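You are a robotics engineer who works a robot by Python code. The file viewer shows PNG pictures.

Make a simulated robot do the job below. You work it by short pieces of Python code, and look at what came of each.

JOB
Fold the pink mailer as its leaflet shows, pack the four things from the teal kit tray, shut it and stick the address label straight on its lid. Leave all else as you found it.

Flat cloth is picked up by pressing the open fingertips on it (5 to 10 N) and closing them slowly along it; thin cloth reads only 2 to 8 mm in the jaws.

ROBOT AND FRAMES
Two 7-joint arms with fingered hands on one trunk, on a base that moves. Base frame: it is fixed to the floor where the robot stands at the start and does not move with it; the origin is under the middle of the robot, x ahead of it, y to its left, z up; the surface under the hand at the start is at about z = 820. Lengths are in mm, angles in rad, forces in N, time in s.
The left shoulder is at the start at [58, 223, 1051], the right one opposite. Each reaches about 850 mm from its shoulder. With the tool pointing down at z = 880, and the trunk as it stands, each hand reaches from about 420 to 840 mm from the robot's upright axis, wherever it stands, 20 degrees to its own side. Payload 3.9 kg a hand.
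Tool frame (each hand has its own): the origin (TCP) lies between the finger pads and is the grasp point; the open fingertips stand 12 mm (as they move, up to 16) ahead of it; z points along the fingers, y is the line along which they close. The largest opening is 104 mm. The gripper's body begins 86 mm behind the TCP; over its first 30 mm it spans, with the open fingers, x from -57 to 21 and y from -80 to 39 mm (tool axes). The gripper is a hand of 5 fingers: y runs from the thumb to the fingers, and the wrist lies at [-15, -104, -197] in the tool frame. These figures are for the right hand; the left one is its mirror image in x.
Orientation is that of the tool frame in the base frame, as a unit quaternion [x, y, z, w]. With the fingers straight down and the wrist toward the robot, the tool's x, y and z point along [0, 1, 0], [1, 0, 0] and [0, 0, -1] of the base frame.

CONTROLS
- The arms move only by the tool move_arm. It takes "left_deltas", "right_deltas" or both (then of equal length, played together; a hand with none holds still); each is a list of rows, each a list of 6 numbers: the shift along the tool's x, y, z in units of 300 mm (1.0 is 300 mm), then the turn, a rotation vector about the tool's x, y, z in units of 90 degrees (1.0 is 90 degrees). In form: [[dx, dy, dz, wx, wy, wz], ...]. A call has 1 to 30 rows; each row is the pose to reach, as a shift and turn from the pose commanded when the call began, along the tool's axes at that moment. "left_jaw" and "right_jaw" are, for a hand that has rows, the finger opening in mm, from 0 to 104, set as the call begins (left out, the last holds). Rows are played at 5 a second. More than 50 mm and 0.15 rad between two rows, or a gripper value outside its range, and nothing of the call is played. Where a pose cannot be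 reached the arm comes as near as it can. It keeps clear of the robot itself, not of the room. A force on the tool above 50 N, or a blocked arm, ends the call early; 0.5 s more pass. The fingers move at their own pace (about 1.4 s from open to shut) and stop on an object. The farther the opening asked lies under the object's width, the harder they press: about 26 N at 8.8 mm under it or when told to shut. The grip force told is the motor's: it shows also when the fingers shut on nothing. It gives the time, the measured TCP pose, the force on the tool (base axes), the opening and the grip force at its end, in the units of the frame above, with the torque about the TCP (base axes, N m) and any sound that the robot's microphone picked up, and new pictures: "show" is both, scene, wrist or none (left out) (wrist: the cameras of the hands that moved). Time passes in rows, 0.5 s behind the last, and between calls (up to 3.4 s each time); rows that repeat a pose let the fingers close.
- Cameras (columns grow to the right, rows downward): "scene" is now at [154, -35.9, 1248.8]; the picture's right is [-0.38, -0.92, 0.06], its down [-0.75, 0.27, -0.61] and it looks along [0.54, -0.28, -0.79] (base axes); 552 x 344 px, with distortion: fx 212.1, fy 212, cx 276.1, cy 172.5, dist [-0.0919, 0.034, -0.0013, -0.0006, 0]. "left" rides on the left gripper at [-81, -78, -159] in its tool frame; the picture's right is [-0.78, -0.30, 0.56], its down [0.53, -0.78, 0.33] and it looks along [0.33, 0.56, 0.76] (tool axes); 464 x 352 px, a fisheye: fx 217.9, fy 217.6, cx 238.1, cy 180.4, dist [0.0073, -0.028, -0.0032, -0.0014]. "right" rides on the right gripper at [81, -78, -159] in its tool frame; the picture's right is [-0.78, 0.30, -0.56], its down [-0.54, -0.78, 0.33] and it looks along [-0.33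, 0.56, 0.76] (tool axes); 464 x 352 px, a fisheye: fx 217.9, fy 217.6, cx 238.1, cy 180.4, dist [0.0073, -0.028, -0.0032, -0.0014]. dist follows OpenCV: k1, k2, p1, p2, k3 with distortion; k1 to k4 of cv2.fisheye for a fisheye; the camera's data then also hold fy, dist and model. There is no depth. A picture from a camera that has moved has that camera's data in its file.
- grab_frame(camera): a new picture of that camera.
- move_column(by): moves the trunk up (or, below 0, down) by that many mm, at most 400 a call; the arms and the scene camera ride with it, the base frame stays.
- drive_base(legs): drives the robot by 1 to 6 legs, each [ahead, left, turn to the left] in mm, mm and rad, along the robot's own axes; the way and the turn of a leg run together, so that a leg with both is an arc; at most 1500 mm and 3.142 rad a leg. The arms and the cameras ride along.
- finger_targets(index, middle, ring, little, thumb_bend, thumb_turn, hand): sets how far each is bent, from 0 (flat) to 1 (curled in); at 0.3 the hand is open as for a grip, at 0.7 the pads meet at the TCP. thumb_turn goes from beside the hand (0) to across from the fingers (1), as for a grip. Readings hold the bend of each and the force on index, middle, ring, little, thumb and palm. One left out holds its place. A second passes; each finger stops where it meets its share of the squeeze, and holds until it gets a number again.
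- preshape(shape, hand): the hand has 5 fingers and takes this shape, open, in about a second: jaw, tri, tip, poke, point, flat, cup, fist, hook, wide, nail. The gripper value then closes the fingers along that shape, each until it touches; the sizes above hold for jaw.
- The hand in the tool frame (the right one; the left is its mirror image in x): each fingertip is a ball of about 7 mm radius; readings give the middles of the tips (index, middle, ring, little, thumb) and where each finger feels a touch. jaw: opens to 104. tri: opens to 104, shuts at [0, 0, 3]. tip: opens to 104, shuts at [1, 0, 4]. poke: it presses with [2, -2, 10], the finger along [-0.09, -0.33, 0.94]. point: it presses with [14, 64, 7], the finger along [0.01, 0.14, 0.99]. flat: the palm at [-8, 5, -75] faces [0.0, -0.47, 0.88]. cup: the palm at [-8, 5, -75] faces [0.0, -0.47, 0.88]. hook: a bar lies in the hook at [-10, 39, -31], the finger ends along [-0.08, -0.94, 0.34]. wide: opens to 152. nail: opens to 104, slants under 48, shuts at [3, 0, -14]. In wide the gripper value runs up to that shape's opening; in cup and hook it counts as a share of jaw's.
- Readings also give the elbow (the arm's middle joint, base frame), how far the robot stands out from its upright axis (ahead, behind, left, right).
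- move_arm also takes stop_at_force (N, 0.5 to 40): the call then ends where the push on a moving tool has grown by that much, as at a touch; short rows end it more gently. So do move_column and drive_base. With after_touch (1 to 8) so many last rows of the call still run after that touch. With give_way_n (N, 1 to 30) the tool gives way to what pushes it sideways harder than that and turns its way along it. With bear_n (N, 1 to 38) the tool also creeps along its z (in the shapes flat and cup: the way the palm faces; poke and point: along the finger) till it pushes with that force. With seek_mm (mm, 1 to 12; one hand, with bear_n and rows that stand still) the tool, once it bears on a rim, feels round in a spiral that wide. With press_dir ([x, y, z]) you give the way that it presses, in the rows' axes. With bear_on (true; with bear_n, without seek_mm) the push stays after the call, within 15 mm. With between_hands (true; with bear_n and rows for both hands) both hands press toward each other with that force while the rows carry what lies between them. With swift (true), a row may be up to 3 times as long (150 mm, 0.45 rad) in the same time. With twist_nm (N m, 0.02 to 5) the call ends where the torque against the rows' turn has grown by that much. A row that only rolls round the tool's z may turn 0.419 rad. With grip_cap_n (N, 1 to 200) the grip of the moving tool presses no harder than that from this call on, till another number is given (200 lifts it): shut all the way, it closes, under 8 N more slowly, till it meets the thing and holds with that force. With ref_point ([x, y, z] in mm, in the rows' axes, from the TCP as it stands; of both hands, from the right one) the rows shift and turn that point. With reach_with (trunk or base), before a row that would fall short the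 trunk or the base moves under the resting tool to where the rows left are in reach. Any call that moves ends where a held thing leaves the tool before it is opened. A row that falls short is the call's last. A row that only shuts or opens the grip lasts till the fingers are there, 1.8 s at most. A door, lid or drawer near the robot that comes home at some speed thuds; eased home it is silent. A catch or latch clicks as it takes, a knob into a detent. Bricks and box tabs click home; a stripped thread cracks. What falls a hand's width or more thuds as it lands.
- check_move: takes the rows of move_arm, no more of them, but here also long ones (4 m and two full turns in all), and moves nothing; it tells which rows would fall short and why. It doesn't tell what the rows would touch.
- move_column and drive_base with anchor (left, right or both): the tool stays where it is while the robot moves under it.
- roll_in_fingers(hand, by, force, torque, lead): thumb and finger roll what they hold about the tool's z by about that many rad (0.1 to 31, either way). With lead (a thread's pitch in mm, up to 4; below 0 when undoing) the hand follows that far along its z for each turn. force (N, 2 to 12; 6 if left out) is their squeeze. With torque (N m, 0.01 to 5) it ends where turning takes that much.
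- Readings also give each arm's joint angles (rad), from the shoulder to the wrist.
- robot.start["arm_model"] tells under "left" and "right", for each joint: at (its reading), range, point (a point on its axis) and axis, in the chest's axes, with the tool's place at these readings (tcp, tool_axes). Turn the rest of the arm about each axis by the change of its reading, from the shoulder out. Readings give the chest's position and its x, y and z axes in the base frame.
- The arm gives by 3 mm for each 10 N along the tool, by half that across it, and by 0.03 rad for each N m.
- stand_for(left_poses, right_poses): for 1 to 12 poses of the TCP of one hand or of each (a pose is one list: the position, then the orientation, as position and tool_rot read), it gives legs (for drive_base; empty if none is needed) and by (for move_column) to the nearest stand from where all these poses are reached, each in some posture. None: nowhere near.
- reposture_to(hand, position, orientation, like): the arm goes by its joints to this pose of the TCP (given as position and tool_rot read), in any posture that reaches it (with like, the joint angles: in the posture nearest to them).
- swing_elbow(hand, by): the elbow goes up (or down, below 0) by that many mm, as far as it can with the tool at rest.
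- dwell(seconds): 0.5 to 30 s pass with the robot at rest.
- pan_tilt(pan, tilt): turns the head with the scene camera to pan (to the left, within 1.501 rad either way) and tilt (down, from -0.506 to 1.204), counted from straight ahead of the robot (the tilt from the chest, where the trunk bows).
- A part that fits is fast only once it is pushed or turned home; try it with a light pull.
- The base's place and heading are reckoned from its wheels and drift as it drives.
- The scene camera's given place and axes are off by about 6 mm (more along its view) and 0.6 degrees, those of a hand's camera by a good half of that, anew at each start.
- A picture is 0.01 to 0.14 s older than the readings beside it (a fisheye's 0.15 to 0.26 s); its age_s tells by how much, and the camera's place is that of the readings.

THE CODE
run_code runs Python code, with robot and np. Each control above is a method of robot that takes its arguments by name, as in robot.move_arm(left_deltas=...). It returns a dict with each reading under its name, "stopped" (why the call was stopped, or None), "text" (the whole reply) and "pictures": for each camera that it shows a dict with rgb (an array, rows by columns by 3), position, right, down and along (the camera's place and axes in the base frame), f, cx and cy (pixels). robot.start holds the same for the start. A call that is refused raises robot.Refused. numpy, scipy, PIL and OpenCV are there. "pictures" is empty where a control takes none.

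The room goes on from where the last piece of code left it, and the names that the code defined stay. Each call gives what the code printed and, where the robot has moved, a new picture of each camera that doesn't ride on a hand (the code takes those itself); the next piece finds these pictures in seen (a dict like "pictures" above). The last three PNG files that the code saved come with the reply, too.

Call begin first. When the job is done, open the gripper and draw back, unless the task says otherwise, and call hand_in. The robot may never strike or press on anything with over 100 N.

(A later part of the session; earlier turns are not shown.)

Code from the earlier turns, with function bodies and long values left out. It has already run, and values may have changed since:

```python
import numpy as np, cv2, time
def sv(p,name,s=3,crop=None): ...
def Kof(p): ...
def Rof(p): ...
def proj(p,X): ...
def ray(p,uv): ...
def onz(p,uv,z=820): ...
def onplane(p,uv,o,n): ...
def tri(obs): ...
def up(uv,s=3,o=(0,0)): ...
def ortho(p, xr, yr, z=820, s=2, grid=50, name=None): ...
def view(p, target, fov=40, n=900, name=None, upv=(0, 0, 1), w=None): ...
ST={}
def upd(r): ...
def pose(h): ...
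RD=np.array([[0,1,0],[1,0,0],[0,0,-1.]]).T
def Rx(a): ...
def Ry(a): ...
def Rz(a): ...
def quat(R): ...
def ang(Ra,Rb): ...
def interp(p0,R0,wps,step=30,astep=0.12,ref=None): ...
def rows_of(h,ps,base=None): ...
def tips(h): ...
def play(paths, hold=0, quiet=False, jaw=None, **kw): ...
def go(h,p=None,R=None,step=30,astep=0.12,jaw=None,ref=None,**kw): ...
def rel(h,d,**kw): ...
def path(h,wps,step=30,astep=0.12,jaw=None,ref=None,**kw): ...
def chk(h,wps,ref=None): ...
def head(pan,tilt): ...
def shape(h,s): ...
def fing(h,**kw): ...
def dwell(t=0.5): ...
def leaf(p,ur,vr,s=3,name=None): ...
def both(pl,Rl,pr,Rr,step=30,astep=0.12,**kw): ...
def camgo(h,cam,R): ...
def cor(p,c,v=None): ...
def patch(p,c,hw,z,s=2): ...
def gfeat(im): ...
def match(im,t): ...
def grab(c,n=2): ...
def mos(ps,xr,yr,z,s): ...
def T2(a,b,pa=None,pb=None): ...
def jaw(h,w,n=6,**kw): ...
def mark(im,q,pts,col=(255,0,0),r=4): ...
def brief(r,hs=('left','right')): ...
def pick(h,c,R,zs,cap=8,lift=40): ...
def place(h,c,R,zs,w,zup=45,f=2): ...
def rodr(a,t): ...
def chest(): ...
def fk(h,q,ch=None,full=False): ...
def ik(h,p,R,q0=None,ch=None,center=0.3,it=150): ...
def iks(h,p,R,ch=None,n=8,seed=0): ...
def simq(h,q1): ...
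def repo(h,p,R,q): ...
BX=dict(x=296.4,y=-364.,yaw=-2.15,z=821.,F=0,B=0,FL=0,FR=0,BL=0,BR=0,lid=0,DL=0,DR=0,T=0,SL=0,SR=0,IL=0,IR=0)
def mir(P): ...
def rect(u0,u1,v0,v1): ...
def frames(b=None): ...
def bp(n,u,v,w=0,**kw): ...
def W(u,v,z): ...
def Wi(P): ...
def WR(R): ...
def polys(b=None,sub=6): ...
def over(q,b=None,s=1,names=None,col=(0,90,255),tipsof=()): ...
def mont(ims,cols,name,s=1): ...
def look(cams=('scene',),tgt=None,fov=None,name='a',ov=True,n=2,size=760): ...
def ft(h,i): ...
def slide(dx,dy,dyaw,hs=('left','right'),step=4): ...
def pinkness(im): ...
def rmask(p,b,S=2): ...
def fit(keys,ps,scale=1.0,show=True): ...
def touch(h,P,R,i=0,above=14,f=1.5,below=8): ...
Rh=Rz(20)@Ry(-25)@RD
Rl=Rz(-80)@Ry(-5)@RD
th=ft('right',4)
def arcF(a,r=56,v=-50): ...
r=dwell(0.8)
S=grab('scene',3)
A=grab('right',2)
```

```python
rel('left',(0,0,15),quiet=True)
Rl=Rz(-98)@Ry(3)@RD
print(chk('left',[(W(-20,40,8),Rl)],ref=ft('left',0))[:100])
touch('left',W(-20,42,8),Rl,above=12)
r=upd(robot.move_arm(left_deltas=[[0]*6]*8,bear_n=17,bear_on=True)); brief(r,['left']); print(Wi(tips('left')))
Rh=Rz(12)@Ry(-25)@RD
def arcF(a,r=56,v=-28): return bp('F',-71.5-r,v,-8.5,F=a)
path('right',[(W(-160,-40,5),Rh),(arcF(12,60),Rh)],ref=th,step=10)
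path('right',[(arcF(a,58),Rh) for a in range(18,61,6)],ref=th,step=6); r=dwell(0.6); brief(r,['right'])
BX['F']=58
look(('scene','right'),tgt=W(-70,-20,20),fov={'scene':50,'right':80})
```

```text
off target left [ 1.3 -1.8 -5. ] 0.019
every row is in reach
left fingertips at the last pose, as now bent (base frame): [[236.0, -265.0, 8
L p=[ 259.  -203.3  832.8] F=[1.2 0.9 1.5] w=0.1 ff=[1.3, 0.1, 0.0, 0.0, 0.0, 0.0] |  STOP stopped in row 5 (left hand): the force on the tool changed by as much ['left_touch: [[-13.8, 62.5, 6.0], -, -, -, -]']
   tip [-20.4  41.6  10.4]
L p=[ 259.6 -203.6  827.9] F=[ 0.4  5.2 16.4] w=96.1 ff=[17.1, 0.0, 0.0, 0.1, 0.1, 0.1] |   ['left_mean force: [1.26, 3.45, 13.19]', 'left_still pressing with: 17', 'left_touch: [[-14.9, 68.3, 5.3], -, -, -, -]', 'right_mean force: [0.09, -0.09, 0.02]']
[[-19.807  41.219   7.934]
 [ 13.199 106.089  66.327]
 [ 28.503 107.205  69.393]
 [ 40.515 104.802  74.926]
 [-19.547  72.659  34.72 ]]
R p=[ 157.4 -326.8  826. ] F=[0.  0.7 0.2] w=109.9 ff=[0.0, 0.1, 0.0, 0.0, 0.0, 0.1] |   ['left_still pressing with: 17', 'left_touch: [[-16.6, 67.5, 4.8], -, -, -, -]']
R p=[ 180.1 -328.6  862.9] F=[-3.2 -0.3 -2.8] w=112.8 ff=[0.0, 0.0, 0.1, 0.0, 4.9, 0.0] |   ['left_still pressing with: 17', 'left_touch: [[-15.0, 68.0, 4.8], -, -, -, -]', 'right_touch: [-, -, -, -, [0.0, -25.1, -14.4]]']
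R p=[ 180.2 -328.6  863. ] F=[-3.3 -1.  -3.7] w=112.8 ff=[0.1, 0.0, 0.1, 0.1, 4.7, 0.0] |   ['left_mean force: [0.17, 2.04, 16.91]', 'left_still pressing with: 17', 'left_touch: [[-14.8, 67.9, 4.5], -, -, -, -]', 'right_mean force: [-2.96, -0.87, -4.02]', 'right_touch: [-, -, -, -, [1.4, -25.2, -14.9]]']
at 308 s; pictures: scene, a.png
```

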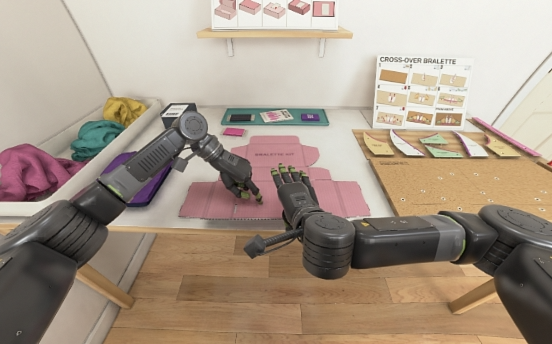

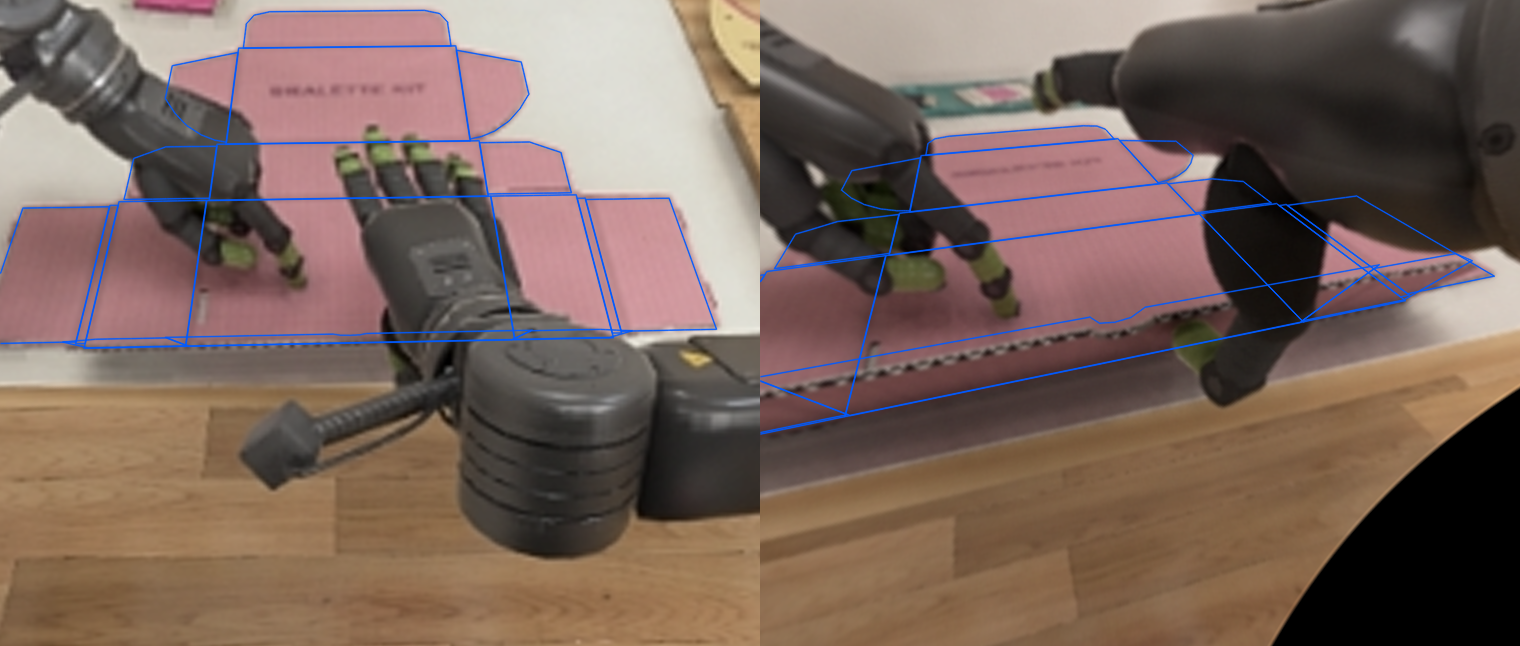

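```python
path('right',[(arcF(a,55),Rh) for a in range(66,97,6)],ref=th,step=6); r=dwell(0.5); brief(r,['right'])
path('right',[(arcF(a,54),Rh) for a in range(102,127,6)],ref=th,step=6); r=dwell(0.5); brief(r,['right'])
BX['F']=118
look(('scene','right'),tgt=W(-70,-20,20),fov={'scene':50,'right':80},name='b')
path('right',[(arcF(a,54),Rh) for a in range(120,59,-10)]+[(W(-150,-60,50),Rz(25)@Ry(-25)@RD)],ref=th,step=10)
BX['F']=85
S=grab('scene',3);A=grab('right',2);B=grab('left',2); fit(['x','y','yaw','F'],[S,A,B])
look(('scene','right'),tgt=W(-70,-20,20),fov={'scene':50,'right':80})
```

```text
R p=[ 214.4 -328.1  876.1] F=[-4.5 -0.2 -2.2] w=113.3 ff=[0.0, 0.0, 0.0, 0.0, 4.4, 0.1] |   ['left_still pressing with: 17', 'left_touch: [[-14.8, 66.6, 4.8], -, -, -, -]', 'right_touch: [-, -, -, -, [-0.8, -27.9, -4.6]]']
R p=[ 214.6 -328.2  876.3] F=[-4.9 -0.3 -1.9] w=113.3 ff=[0.0, 0.1, 0.0, 0.2, 4.1, 0.0] |   ['left_mean force: [1.23, 1.54, 16.83]', 'left_still pressing with: 17', 'left_touch: [[-14.3, 68.0, 5.3], -, -, -, -]', 'right_mean force: [-4.51, 0.02, -1.54]', 'right_touch: [-, -, -, -, [-1.5, -26.9, -4.6]]']
R p=[ 242.1 -326.2  871.1] F=[-4.6 -0.1  1.5] w=112.3 ff=[0.1, 0.1, 0.0, 0.1, 4.7, 0.1] |   ['left_still pressing with: 17', 'left_touch: [[-15.5, 67.4, 5.5], -, -, -, -]', 'right_touch: [-, -, -, -, [-1.1, -24.4, -6.2]]']
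R p=[ 242.1 -326.2  871. ] F=[-4.5 -0.5  0.6] w=112.3 ff=[0.0, 0.1, 0.0, 0.0, 4.6, 0.0] |   ['left_mean force: [1.24, 1.56, 16.75]', 'left_still pressing with: 17', 'left_touch: [[-15.3, 66.0, 5.3], -, -, -, -]', 'right_mean force: [-4.8, -0.37, 1.23]', 'right_touch: [-, -, -, -, [-1.3, -24.8, -5.9]]']
R p=[ 136.9 -354.3  864.9] F=[-0.3  0.2 -0.2] w=109.7 ff=[0.0, 0.1, 0.0, 0.0, 0.0, 0.0] |   ['left_still pressing with: 17', 'left_touch: [[-15.2, 67.5, 4.2], -, -, -, -]']
{'x': 256.4, 'y': -306.0, 'yaw': 0.6, 'F': 85.0} 4355
at 315 s; pictures: scene, b.png, a.png
```

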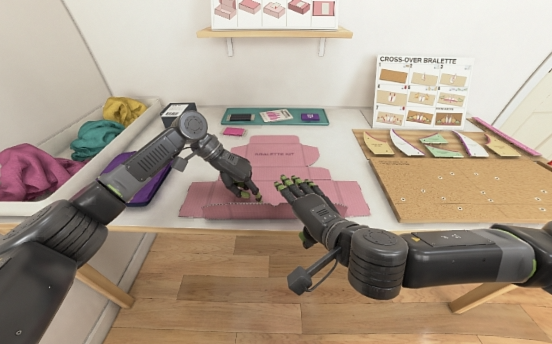

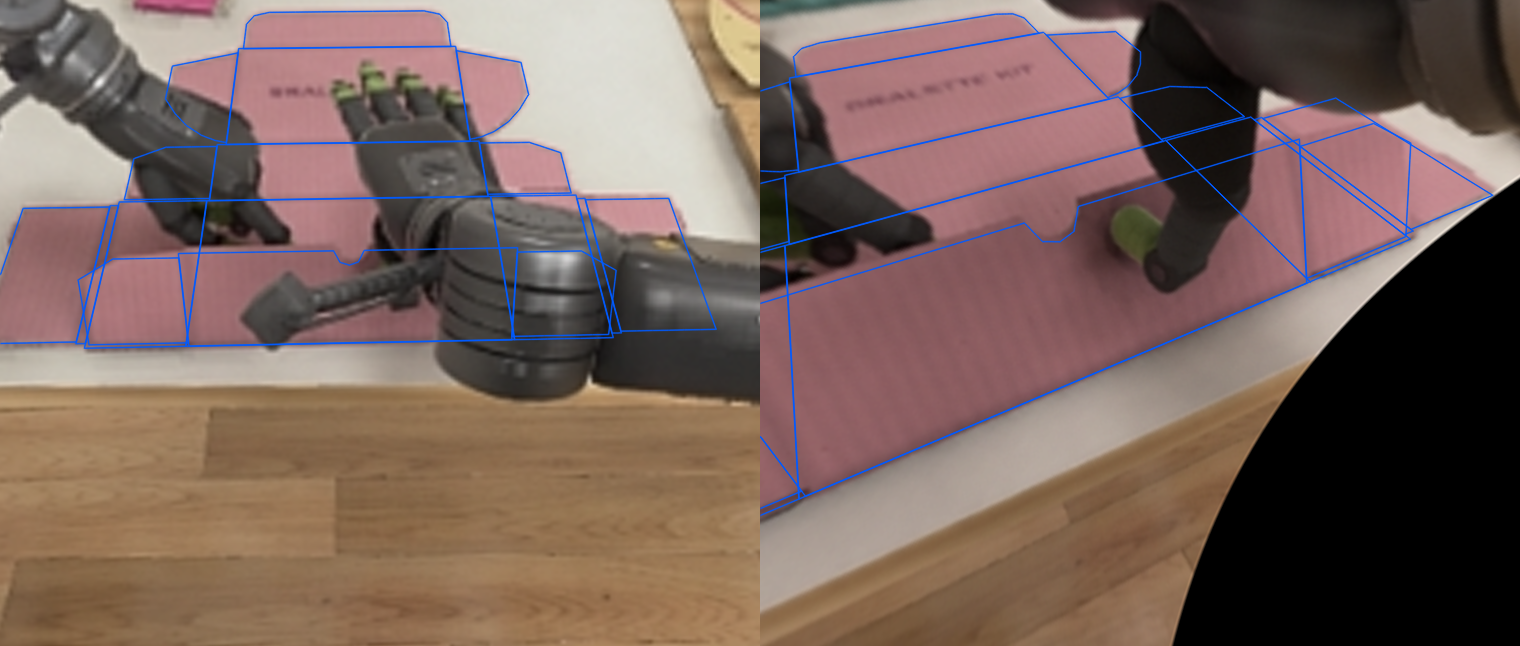

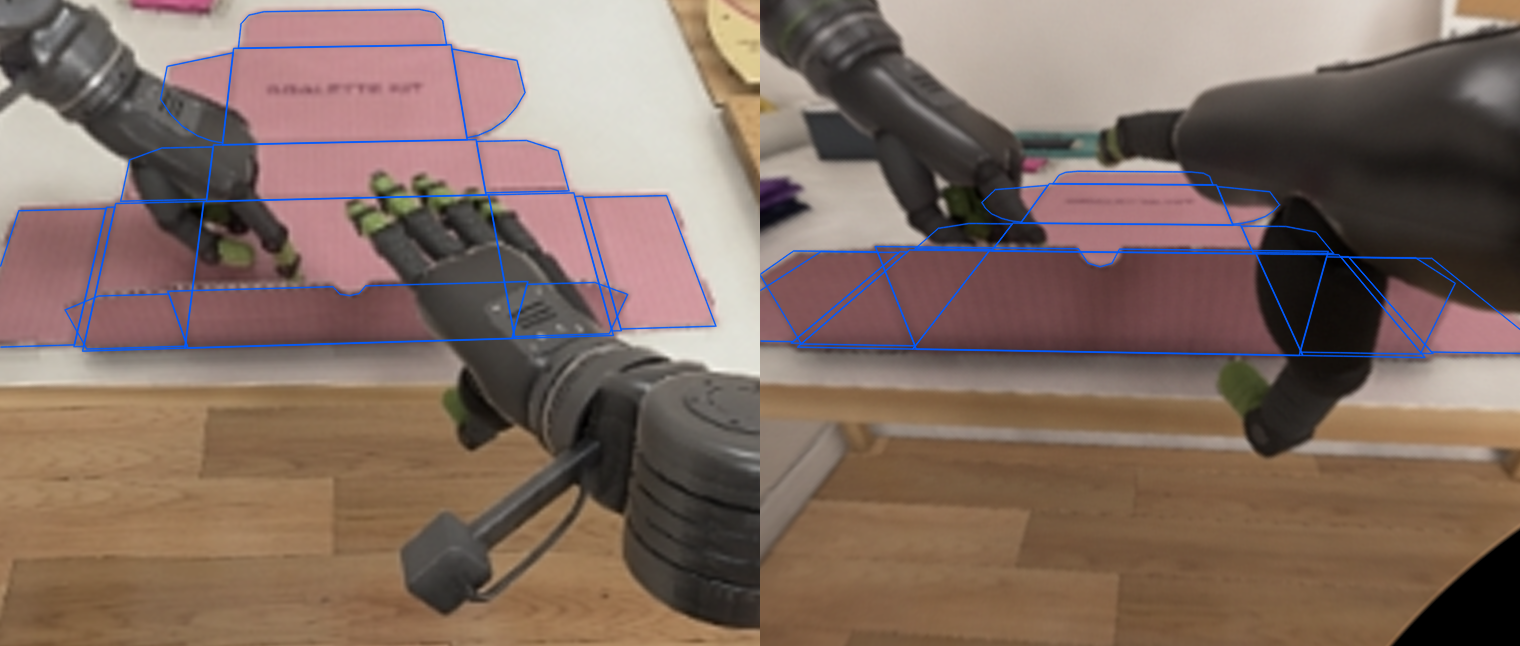

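```python
BX['F']=88
rel('left',(0,0,20),quiet=True); rel('left',(20,40,130),quiet=True)
rel('right',(-5,-20,90),quiet=True)
go('right',(300,-600,980),Rz(60)@RD,quiet=True)
go('left',(200,-200,990),Rz(-20)@RD,quiet=True)
shape('left','jaw'); shape('right','flat')
r=upd(robot.move_arm(left_deltas=[[0]*6]*3,left_jaw=50))
# keep the hands where they are while the base comes in
r=upd(robot.drive_base(legs=[[140,0,0]],anchor='both')); brief(r); print(ST['robot x, y, heading'])
head(0,0.75)
S=grab('scene',3); fit(['x','y','yaw'],[S]); look(fov=70)
print(ST['left_joint angles'],ST['right_joint angles'])
Rf=Rz(90)@Ry(-20)@RD
print(chk('right',[(W(215,-200,9),Rf),(W(215,-100,9),Rf),(W(150,-90,100),Rf),(W(70,-80,120),Rf),(W(10,-80,100),Rf)],ref=ft('right',1)))
print(chk('left',[(W(-71,25,50),RD),(W(-60,25,180),RD),(W(-84,25,13),RD)]))
```

```text
off target left [-0.8  1.6 -9.7] 0.038
  off target right [ 2.3 -1.2 -3.1] 0.003
L p=[ 196.8 -198.5  991.1] F=[-0.1  0.4 -0.3] w=50.4 ff=[0.0, 0.0, 0.0, 0.0, 0.0, 0.0] | R p=[ 300.2 -600.2  977.6] F=[ 0.8 -0.4 -0.3] w=95.6 ff=[0.1, 0.0, 0.0, 0.0, 0.0, 0.0] |   
[-183.1, -314.9, 0.01]
{'x': 254.92, 'y': -306.0, 'yaw': 0.51} 1057
[1.813, 0.806, -1.063, 2.382, 1.408, -1.684, 1.171] [1.778, 1.204, -1.23, 1.752, 1.943, -1.361, -0.45]
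right hand would fall short: row 1, 2 (row 1: the arm is stretched; short by 23.0 mm and 0.052 rad; another posture of the arm reaches the last pose; with reach_with the robot looks for a place from which the rows are in reach)
right fingertips at the last pose, as now bent (base frame): [[245.0, -398.0, 920.0], [267.0, -386.0, 920.0], [289.0, -396.0, 921.0], [311.0, -421.0, 926.0], [216.0, -443.0, 928.0]]
every row is in reach
left fingertips at the last pose, as now bent (base frame): [[204.0, -288.0, 828.0], [204.0, -271.0, 828.0], [204.0, -255.0, 832.0], [207.0, -239.0, 844.0], [138.0, -282.0, 829.0]]
at 333 s; pictures: scene, a.png
```

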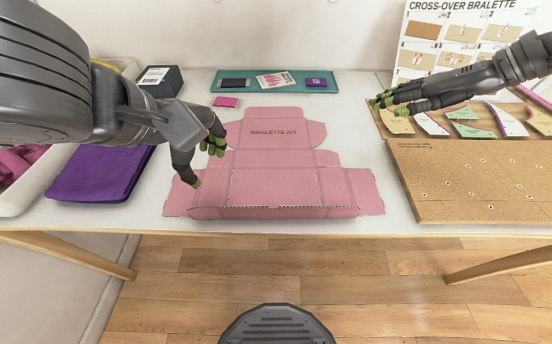

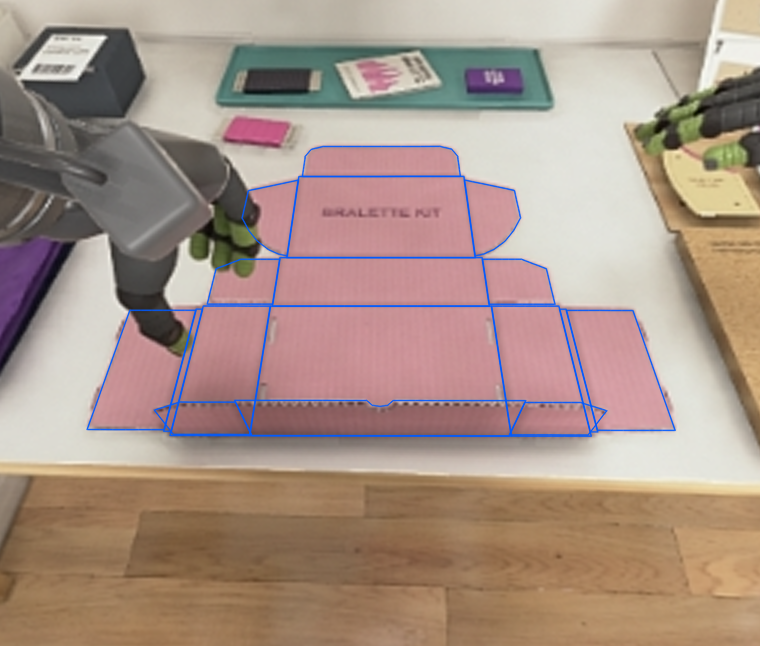

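```python
Rl=WR(RD)
path('left',[(W(-72,26,110),Rl),(W(-72,26,80),Rl)],quiet=True)
go('left',W(-72,26,44),Rl,step=6,stop_at_force=3)
r=jaw('left',0,10,grip_cap_n=20); brief(r,['left'])
path('left',[(W(-70,26,75),Rl),(W(-65,26,115),Rl)],step=6)
Rf=WR(Rz(78)@Ry(-20)@RD)
print(chk('right',[(W(205,-215,9),Rf),(W(215,-100,9),Rf)],ref=ft('right',1))[:80])
go('right',W(205,-235,40),Rf,ref=ft('right',1))
look(('scene','right'),tgt=W(100,-60,30),fov={'scene':60,'right':80},ov=False)
```

```text
L p=[ 181.9 -280.3  864.1] F=[ 1.1  0.2 -0.2] w=50.4 ff=[0.0, 0.0, 0.0, 0.1, 0.0, 0.0] |   
L p=[ 181.8 -280.3  864.4] F=[0.  0.2 0. ] w=0.0 ff=[13.0, 4.9, 2.1, 0.0, 19.9, 0.1] |   ['left_mean force: [0.11, -0.1, 0.15]', 'left_touch: [[-7.6, -0.7, 5.4], [9.8, -1.4, 3.9], [27.6, -0.7, 1.2], -, [0.5, -3.9, 2.0]]', 'right_mean force: [0.12, 0.04, -0.05]']
L p=[ 188.8 -279.9  934.6] F=[-1.2 -1.3  0. ] w=0.0 ff=[11.5, 6.3, 1.4, 0.0, 19.3, 0.1] |   ['left_touch: [[-4.5, 2.6, 3.8], [10.4, -1.0, 2.8], [26.0, -3.3, -0.6], -, [1.1, -2.3, 2.4]]']
every row is in reach
right fingertips at the last pose, as now bent (base frame
R p=[ 435.1 -627.   804.6] F=[-0.1  0.1  1. ] w=95.6 ff=[0.1, 0.0, 0.0, 0.1, 0.0, 0.0] |   ['left_touch: [[-12.2, -2.0, 2.8], [11.1, -1.9, 2.9], [27.6, -1.4, 0.1], [41.6, -2.1, -12.0], [1.1, -5.2, 2.8]]']
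at 346 s; pictures: scene, a.png
```

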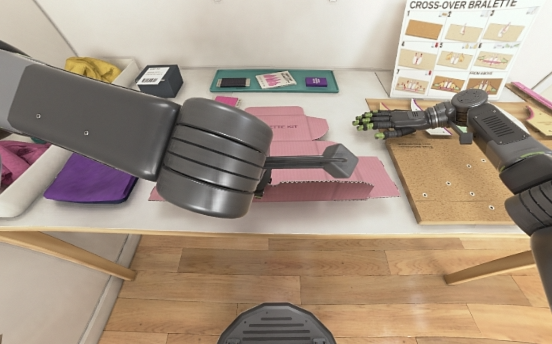

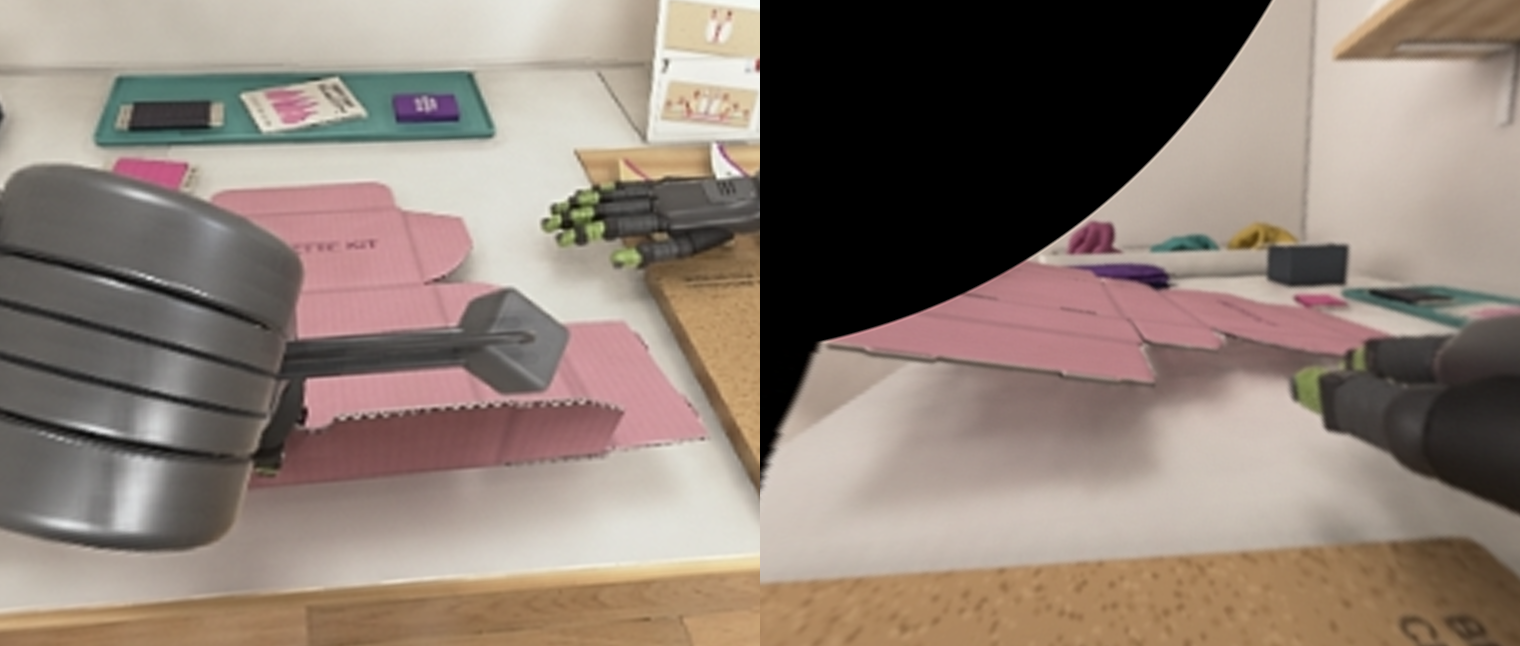

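```python
S=grab('scene',3);A=grab('right',2);B=grab('left',2)
BX0=dict(BX)
BX.update(x=260,y=-300,z=878,yaw=6,pitch=9,roll=0,B=3,lid=3,F=80)
fit(['x','y','z','yaw','pitch','roll','B','lid','F'],[S,A,B]); fit(['x','y','z','yaw','pitch','roll','B','lid','F','SR'],[S,A,B])
look(('scene','right','left'),tgt=W(100,-60,30),fov={'scene':60,'right':80,'left':100})
for n,u,v in [('DR',203,-162),('DR',252,-162),('DR',165,-139),('lid',210,-103),('BR',123,-177),('T',341,-77)]: print(n,u,v,bp(n,u,v))
print(ST['left_finger forces'],ST['left_fingertips'])
```

```text
{'x': 260.0, 'y': -307.24, 'z': 874.43, 'yaw': 4.59, 'pitch': 12.5, 'roll': 1.0, 'B': 3.0, 'lid': 3.0, 'F': 65.52} 10199
{'x': 259.28, 'y': -306.04, 'z': 874.82, 'yaw': 4.77, 'pitch': 12.5, 'roll': 1.72, 'B': 3.0, 'lid': 3.0, 'F': 70.32, 'SR': 1.92} 9910
DR 203 -162 [ 470.993 -451.171  836.181]
DR 252 -162 [ 519.521 -447.275  830.632]
DR 165 -139 [ 431.595 -431.269  841.159]
lid 210 -103 [ 473.403 -391.813  837.117]
BR 123 -177 [ 393.034 -472.495  845.657]
T 341 -77 [ 601.151 -355.487  823.044]
[13.8, 4.6, 2.6, 2.0, 22.9, 0.0] [[-11.6, 1.9, 4.2], [10.9, 2.8, 4.2], [27.1, 3.0, -0.2], [41.7, 2.7, -12.0], [1.1, -10.5, 2.8]]
at 346 s; pictures: a.png
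```

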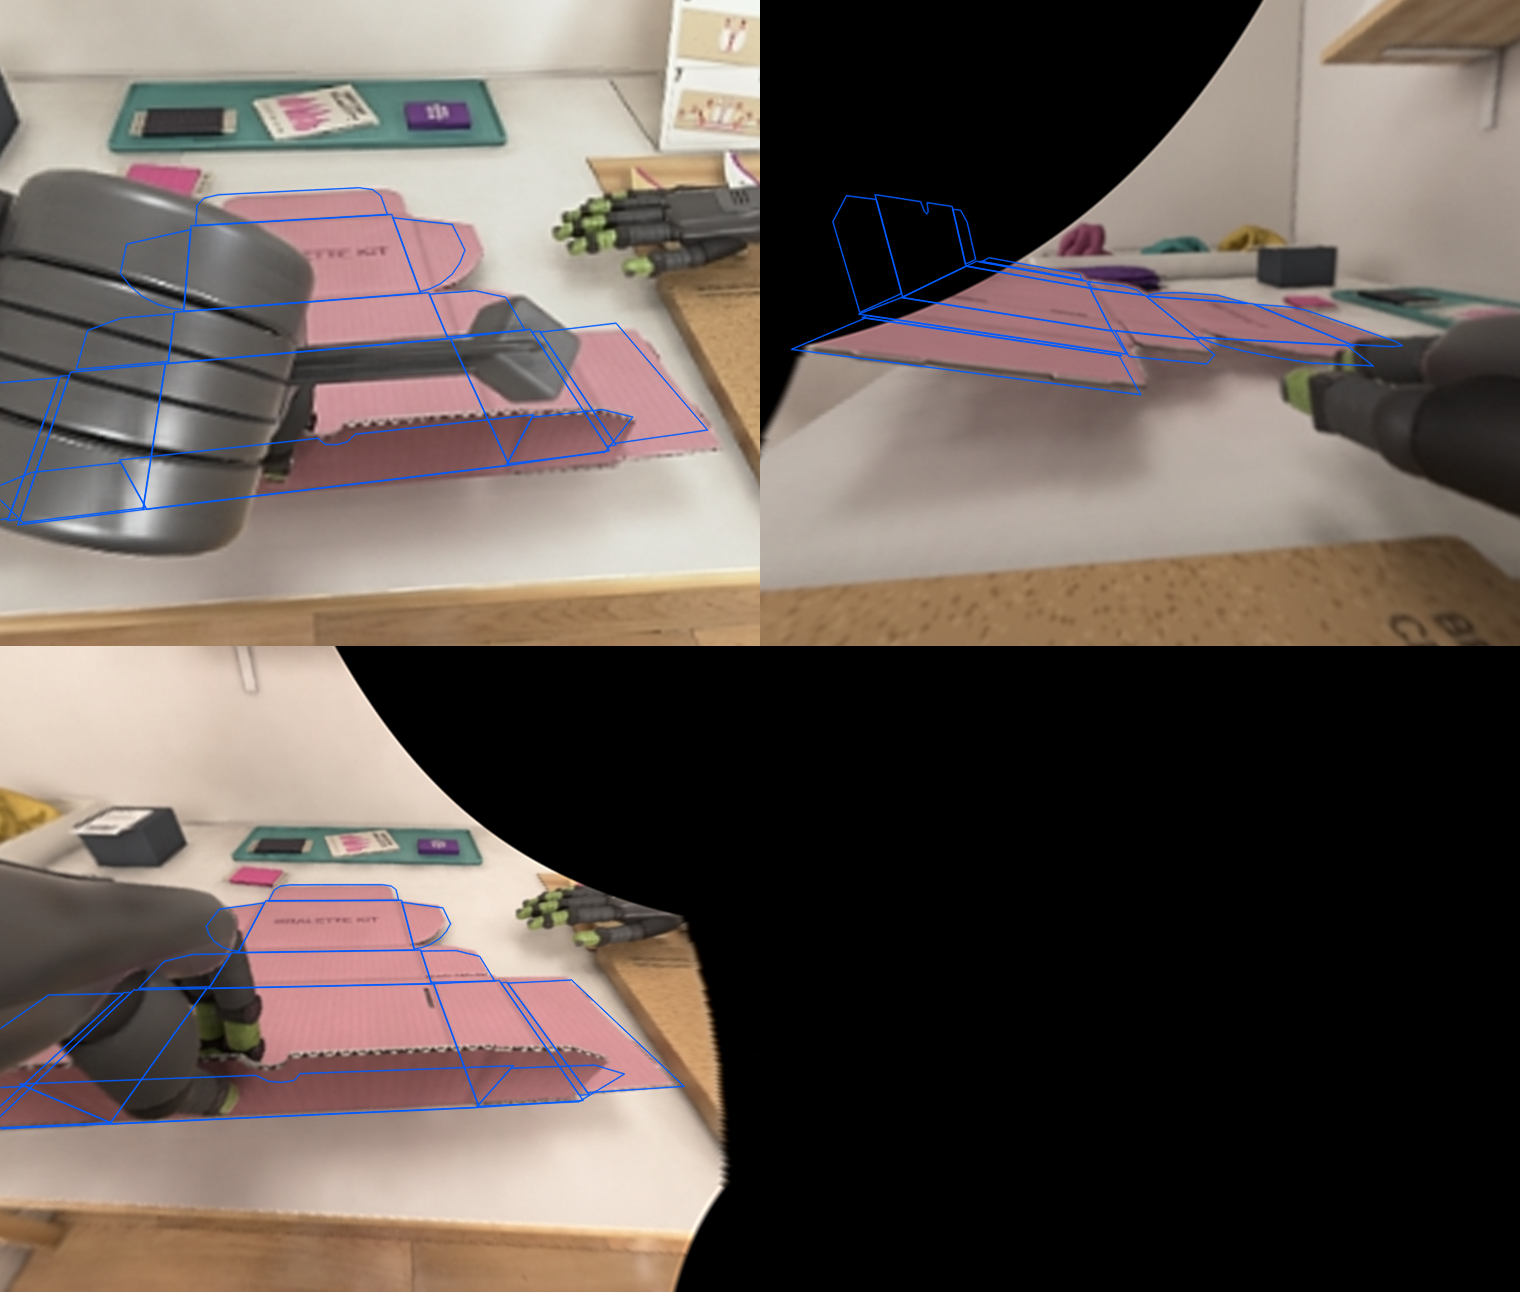

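```python
lib6=r'''
def fit(keys,ps,sig=(4,2,1),show=True,prior=0.3,pts=()):
    D=[(p,)+pinkness(p['rgb']) for p in ps]
    sc=np.array([{'x':1.5,'y':1.5,'z':1.5,'yaw':0.5,'pitch':0.6,'roll':0.6}.get(k,2) for k in keys])
    x0=np.array([BX[k] for k in keys],float); x=np.zeros(len(keys))
    def res(x,s):
        b={**BX,**dict(zip(keys,x0+x*sc))}; o=[]
        for p,pk,wt in D:
            o.append(cv2.GaussianBlur((rmask(p,b,3)-pk)*wt,(0,0),s)[::2,::2].ravel()*s**0.5)
        for p,uv,n,u,v in pts:
            R,t=frames(b)[n]; o.append((proj(p,t+R@np.array([u,v,0.]))[0]-uv)*(p['position'] is not None)*2*220/p['f'])
        return np.concatenate(o+[x*prior*0.3])
    for s in sig:
        for it in range(5):
            r=res(x,s); J=np.stack([(res(x+e,s)-res(x-e,s))/2 for e in np.eye(len(keys))],1)
            dx=-np.linalg.solve(J.T@J,J.T@r)
            for a in (1.5,1,0.5,0.2):
                r2=res(x+a*dx,s)
                if r2@r2<r@r: x=x+a*dx;break
            else: break
            if np.abs(dx).max()<0.1: break
    BX.update({k:float(np.round(v,2)) for k,v in zip(keys,x0+x*sc)})
    if show: print({k:BX[k] for k in keys},round(float(r@r)))
def grabs(cs=('scene','left','right')): return [grab(c,2) for c in cs]
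'''
open('lib6.py','w').write(lib6); exec(lib6)
p,R=pose('left'); go('left',p+[14,0,55],R,step=6)
BX.update(x=272,y=-306,z=920,yaw=3,pitch=19,roll=0,B=3,lid=3,F=72,SR=0)
t=time.time(); fit(['x','y','z','yaw','pitch','roll','B','lid','F'],grabs(),sig=(8,4,2,1)); print(time.time()-t)
look(('scene','right'),tgt=W(100,-60,30),fov={'scene':60,'right':80,'left':100})
for n,u,v in [('DR',203,-162),('DR',252,-162),('DR',165,-139),('lid',210,-103),('BR',123,-177),('T',341,-77)]: print(n,u,v,bp(n,u,v))
```

```text
L p=[ 204.6 -279.6  990.3] F=[-0.2  0.   0.1] w=0.0 ff=[12.1, 5.6, 1.6, 0.7, 20.0, 0.0] |   ['left_touch: [[-8.4, 0.1, 4.0], [10.1, -2.1, 2.6], [26.5, -2.9, -0.1], [41.6, -4.3, -13.0], [1.3, -3.9, 3.6]]']
{'x': 266.63, 'y': -302.65, 'z': 925.69, 'yaw': 6.66, 'pitch': 16.88, 'roll': 2.02, 'B': -8.05, 'lid': 11.21, 'F': 77.41} 1219
25.14596700668335
DR 203 -162 [ 474.214 -441.197  855.745]
DR 252 -162 [ 521.505 -435.771  844.121]
DR 165 -139 [ 435.107 -422.547  865.534]
lid 210 -103 [ 474.731 -381.786  856.074]
BR 123 -177 [ 399.662 -464.952  877.255]
T 341 -77 [ 598.413 -341.44   825.877]
at 348 s; pictures: scene, a.png
```

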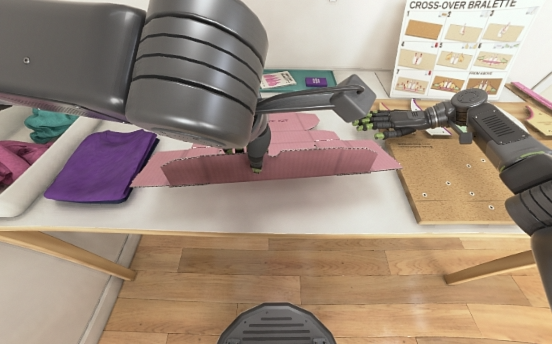

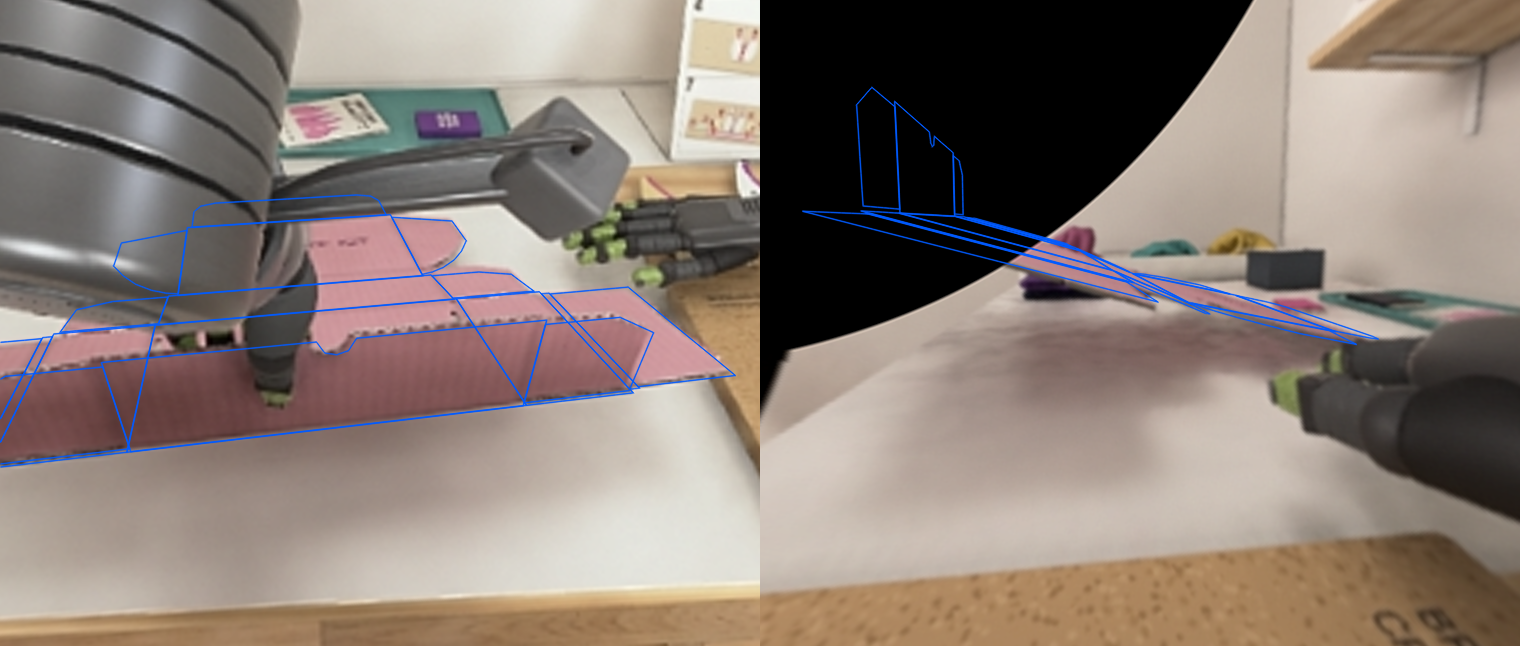

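```python
p,R=pose('left'); go('left',p,Rz(-5)@R,astep=0.03,quiet=True)
Rf=Rz(80)@Ry(-21)@RD; m=ft('right',1)
go('right',(474,-490,845),Rf,ref=m,quiet=True); go('right',(476,-470,831),Rf,ref=m,step=8,stop_at_force=4)
print(tips('right'))
go('right',(480,-400,831),Rf,ref=m,step=8,stop_at_force=4)
go('right',(480,-385,842),Rf,ref=m,step=6,stop_at_force=4)
look(('scene','right'),tgt=W(100,-60,30),fov={'scene':60,'right':80,'left':100},ov=False)
```

```text
R p=[ 449.5 -558.   774.6] F=[-0.9  0.7 -1.1] w=95.6 ff=[0.1, 0.0, 0.1, 0.1, 0.0, 0.1] |   ['left_touch: [[-7.8, 0.9, 4.5], [9.7, -2.3, 2.2], [25.7, -3.8, -0.1], -, [1.0, -3.2, 3.2]]']
[[ 452.561 -476.645  832.312]
 [ 476.351 -470.211  832.145]
 [ 496.191 -482.023  832.754]
 [ 511.792 -510.835  837.173]
 [ 416.535 -515.927  839.421]]
R p=[ 450.1 -506.7  769.1] F=[-0.1  0.9  0.4] w=0.0 ff=[0.0, 0.4, 0.0, 0.0, 0.0, 0.0] |  STOP stopped in row 8 (right hand): the force on the tool changed by as muc ['left_touch: [[-6.8, 1.3, 3.9], [10.0, -2.2, 1.7], [24.9, -4.7, -0.8], -, [-0.5, -2.7, 2.9]]', 'right_touch: [-, [-10.7, 104.9, -14.1], -, -, -]']
R p=[ 452.7 -470.3  782.9] F=[ 0.9 -0.7 -0.4] w=95.8 ff=[0.0, 0.0, 0.3, 0.0, 0.1, 0.0] |   ['left_touch: [[-5.0, 1.5, 4.0], [11.0, -2.2, 1.8], [26.5, -4.5, -1.2], -, [-0.5, -3.2, 3.5]]', 'right_touch: [-, -, [-32.5, 76.1, -56.7], -, -]']
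at 356 s; pictures: scene, a.png
```

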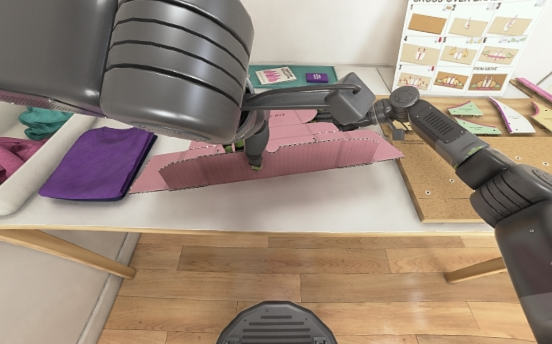

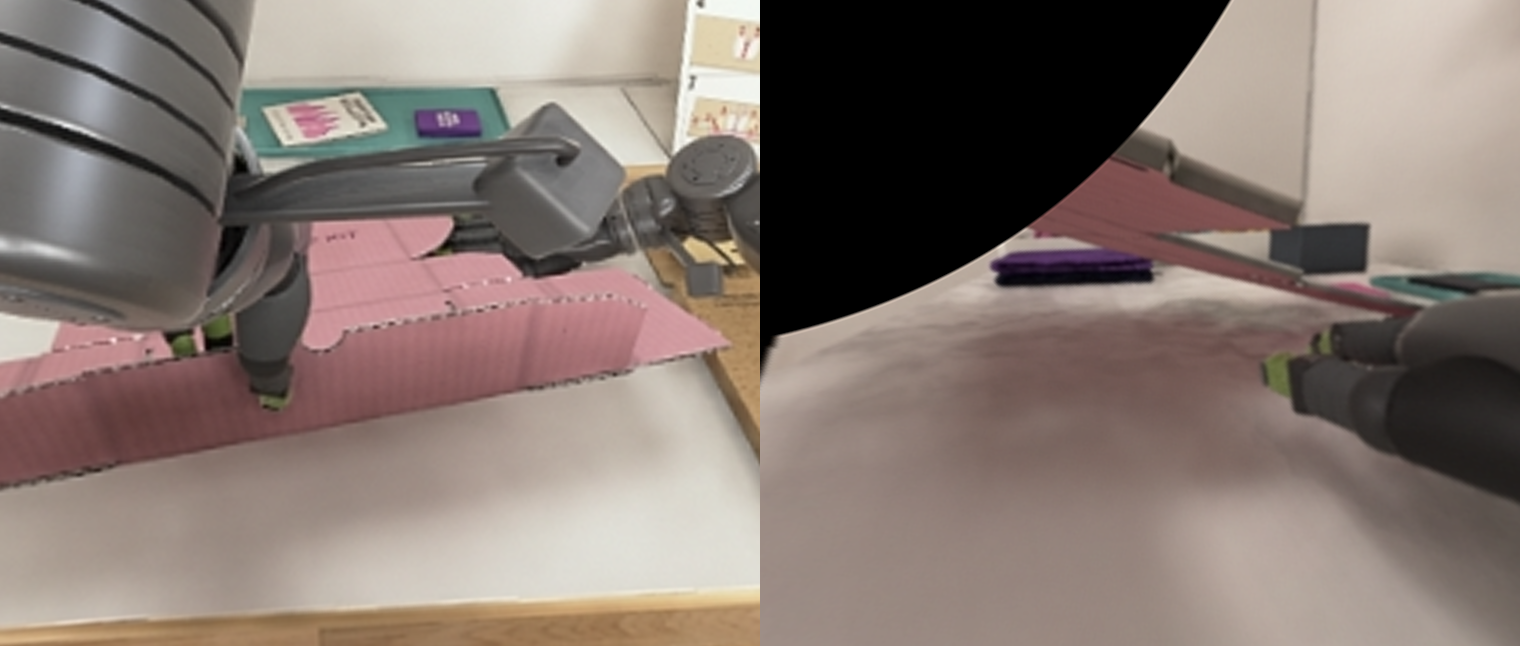

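```python
ps=grabs(); print(ps[2]['position'],ST['chest position'],ST['chest axes'])
BX.update(yaw=10,B=0,lid=2,x=268)
fit(['x','y','z','yaw','pitch','roll','B','lid','F'],ps,sig=(5,2))
print(bp('IR',66,-256),bp('IR',-66,-256),bp('BR',123,-177),bp('BR',137,-153),bp('DR',203,-162),bp('DR',252,-162),bp('T',341,77),bp('DL',252,162)); print(tips('right'))
look(('scene','left'),tgt=W(100,-60,30),fov={'scene':60,'right':80,'left':100})
```

```text
[ 345.942 -584.777  903.352] [-156.9, -313.2, 1049.1] [[0.9841, 0.0048, -0.1777], [-0.0047, 1.0, 0.0007], [0.1777, 0.0001, 0.9841]]
{'x': 271.12, 'y': -309.74, 'z': 921.37, 'yaw': 9.2, 'pitch': 16.08, 'roll': 0.36, 'B': -6.31, 'lid': 8.58, 'F': 48.62} 3780
[ 374.211 -552.374  901.544] [ 249.007 -572.652  938.105] [ 413.933 -465.876  880.881] [ 422.913 -440.1    875.693] [ 487.492 -438.772  859.529] [ 534.465 -431.176  847.832] [ 581.984 -181.392  828.03 ] [ 483.221 -111.26   849.788]
[[ 454.798 -388.065  839.217]
 [ 479.489 -381.089  839.305]
 [ 499.081 -393.201  840.372]
 [ 515.28  -422.24   844.497]
 [ 420.04  -427.362  847.306]]
at 356 s; pictures: a.png
```

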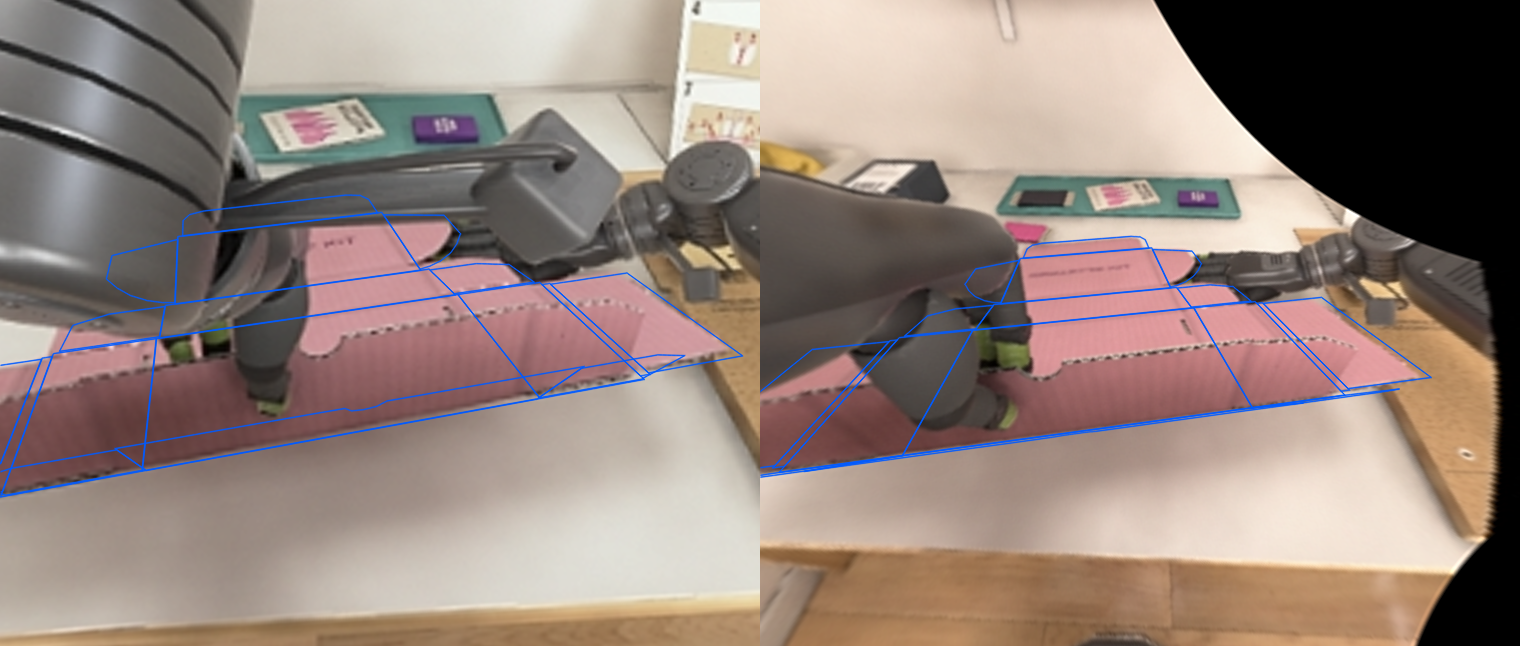

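```python
p,R=pose('left')
path('left',[((198,-268,960),R),((188,-260,900),R),((184,-258,872),R)],step=6)
go('left',(184,-258,858),R,step=2,stop_at_force=3)
jaw('left',60,5)
BX.update(x=256,y=-290,z=823,yaw=5,pitch=0,roll=0,B=16,lid=-2,F=88,SR=0)
ps=grabs(); fit(['x','y','yaw','B','lid','DR'],ps,sig=(6,3,1.5))
look(('scene','right'),tgt=W(100,-60,30),fov={'scene':60,'right':80,'left':100})
```

```text
L p=[ 183.3 -257.9  872.7] F=[1.7 0.8 0. ] w=0.0 ff=[14.8, 3.8, 1.1, 0.0, 19.3, 0.1] |   ['left_touch: [[-7.8, 1.0, 5.4], [10.1, -2.7, 3.3], [26.0, -7.2, 0.2], -, [0.9, -4.5, 2.6]]', 'right_touch: [-, [-10.1, 91.4, -44.9], -, -, -]']
L p=[ 182.5 -257.7  864.3] F=[ 0.4 -0.3  0.5] w=0.0 ff=[12.8, 4.9, 1.8, 0.1, 19.1, 0.0] |  STOP stopped in row 7 (left hand): the force on the tool changed by as much ['left_touch: [[-3.9, 1.1, 5.3], [10.1, -2.8, 3.4], [25.8, -7.4, 0.4], -, [2.4, -4.1, 3.3]]', 'right_touch: [-, [-9.9, 97.0, -41.7], -, -, -]']
{'x': 260.97, 'y': -276.78, 'yaw': 8.98, 'B': 2.43, 'lid': 4.6, 'DR': 13.21} 2310
at 366 s; pictures: scene, a.png
```

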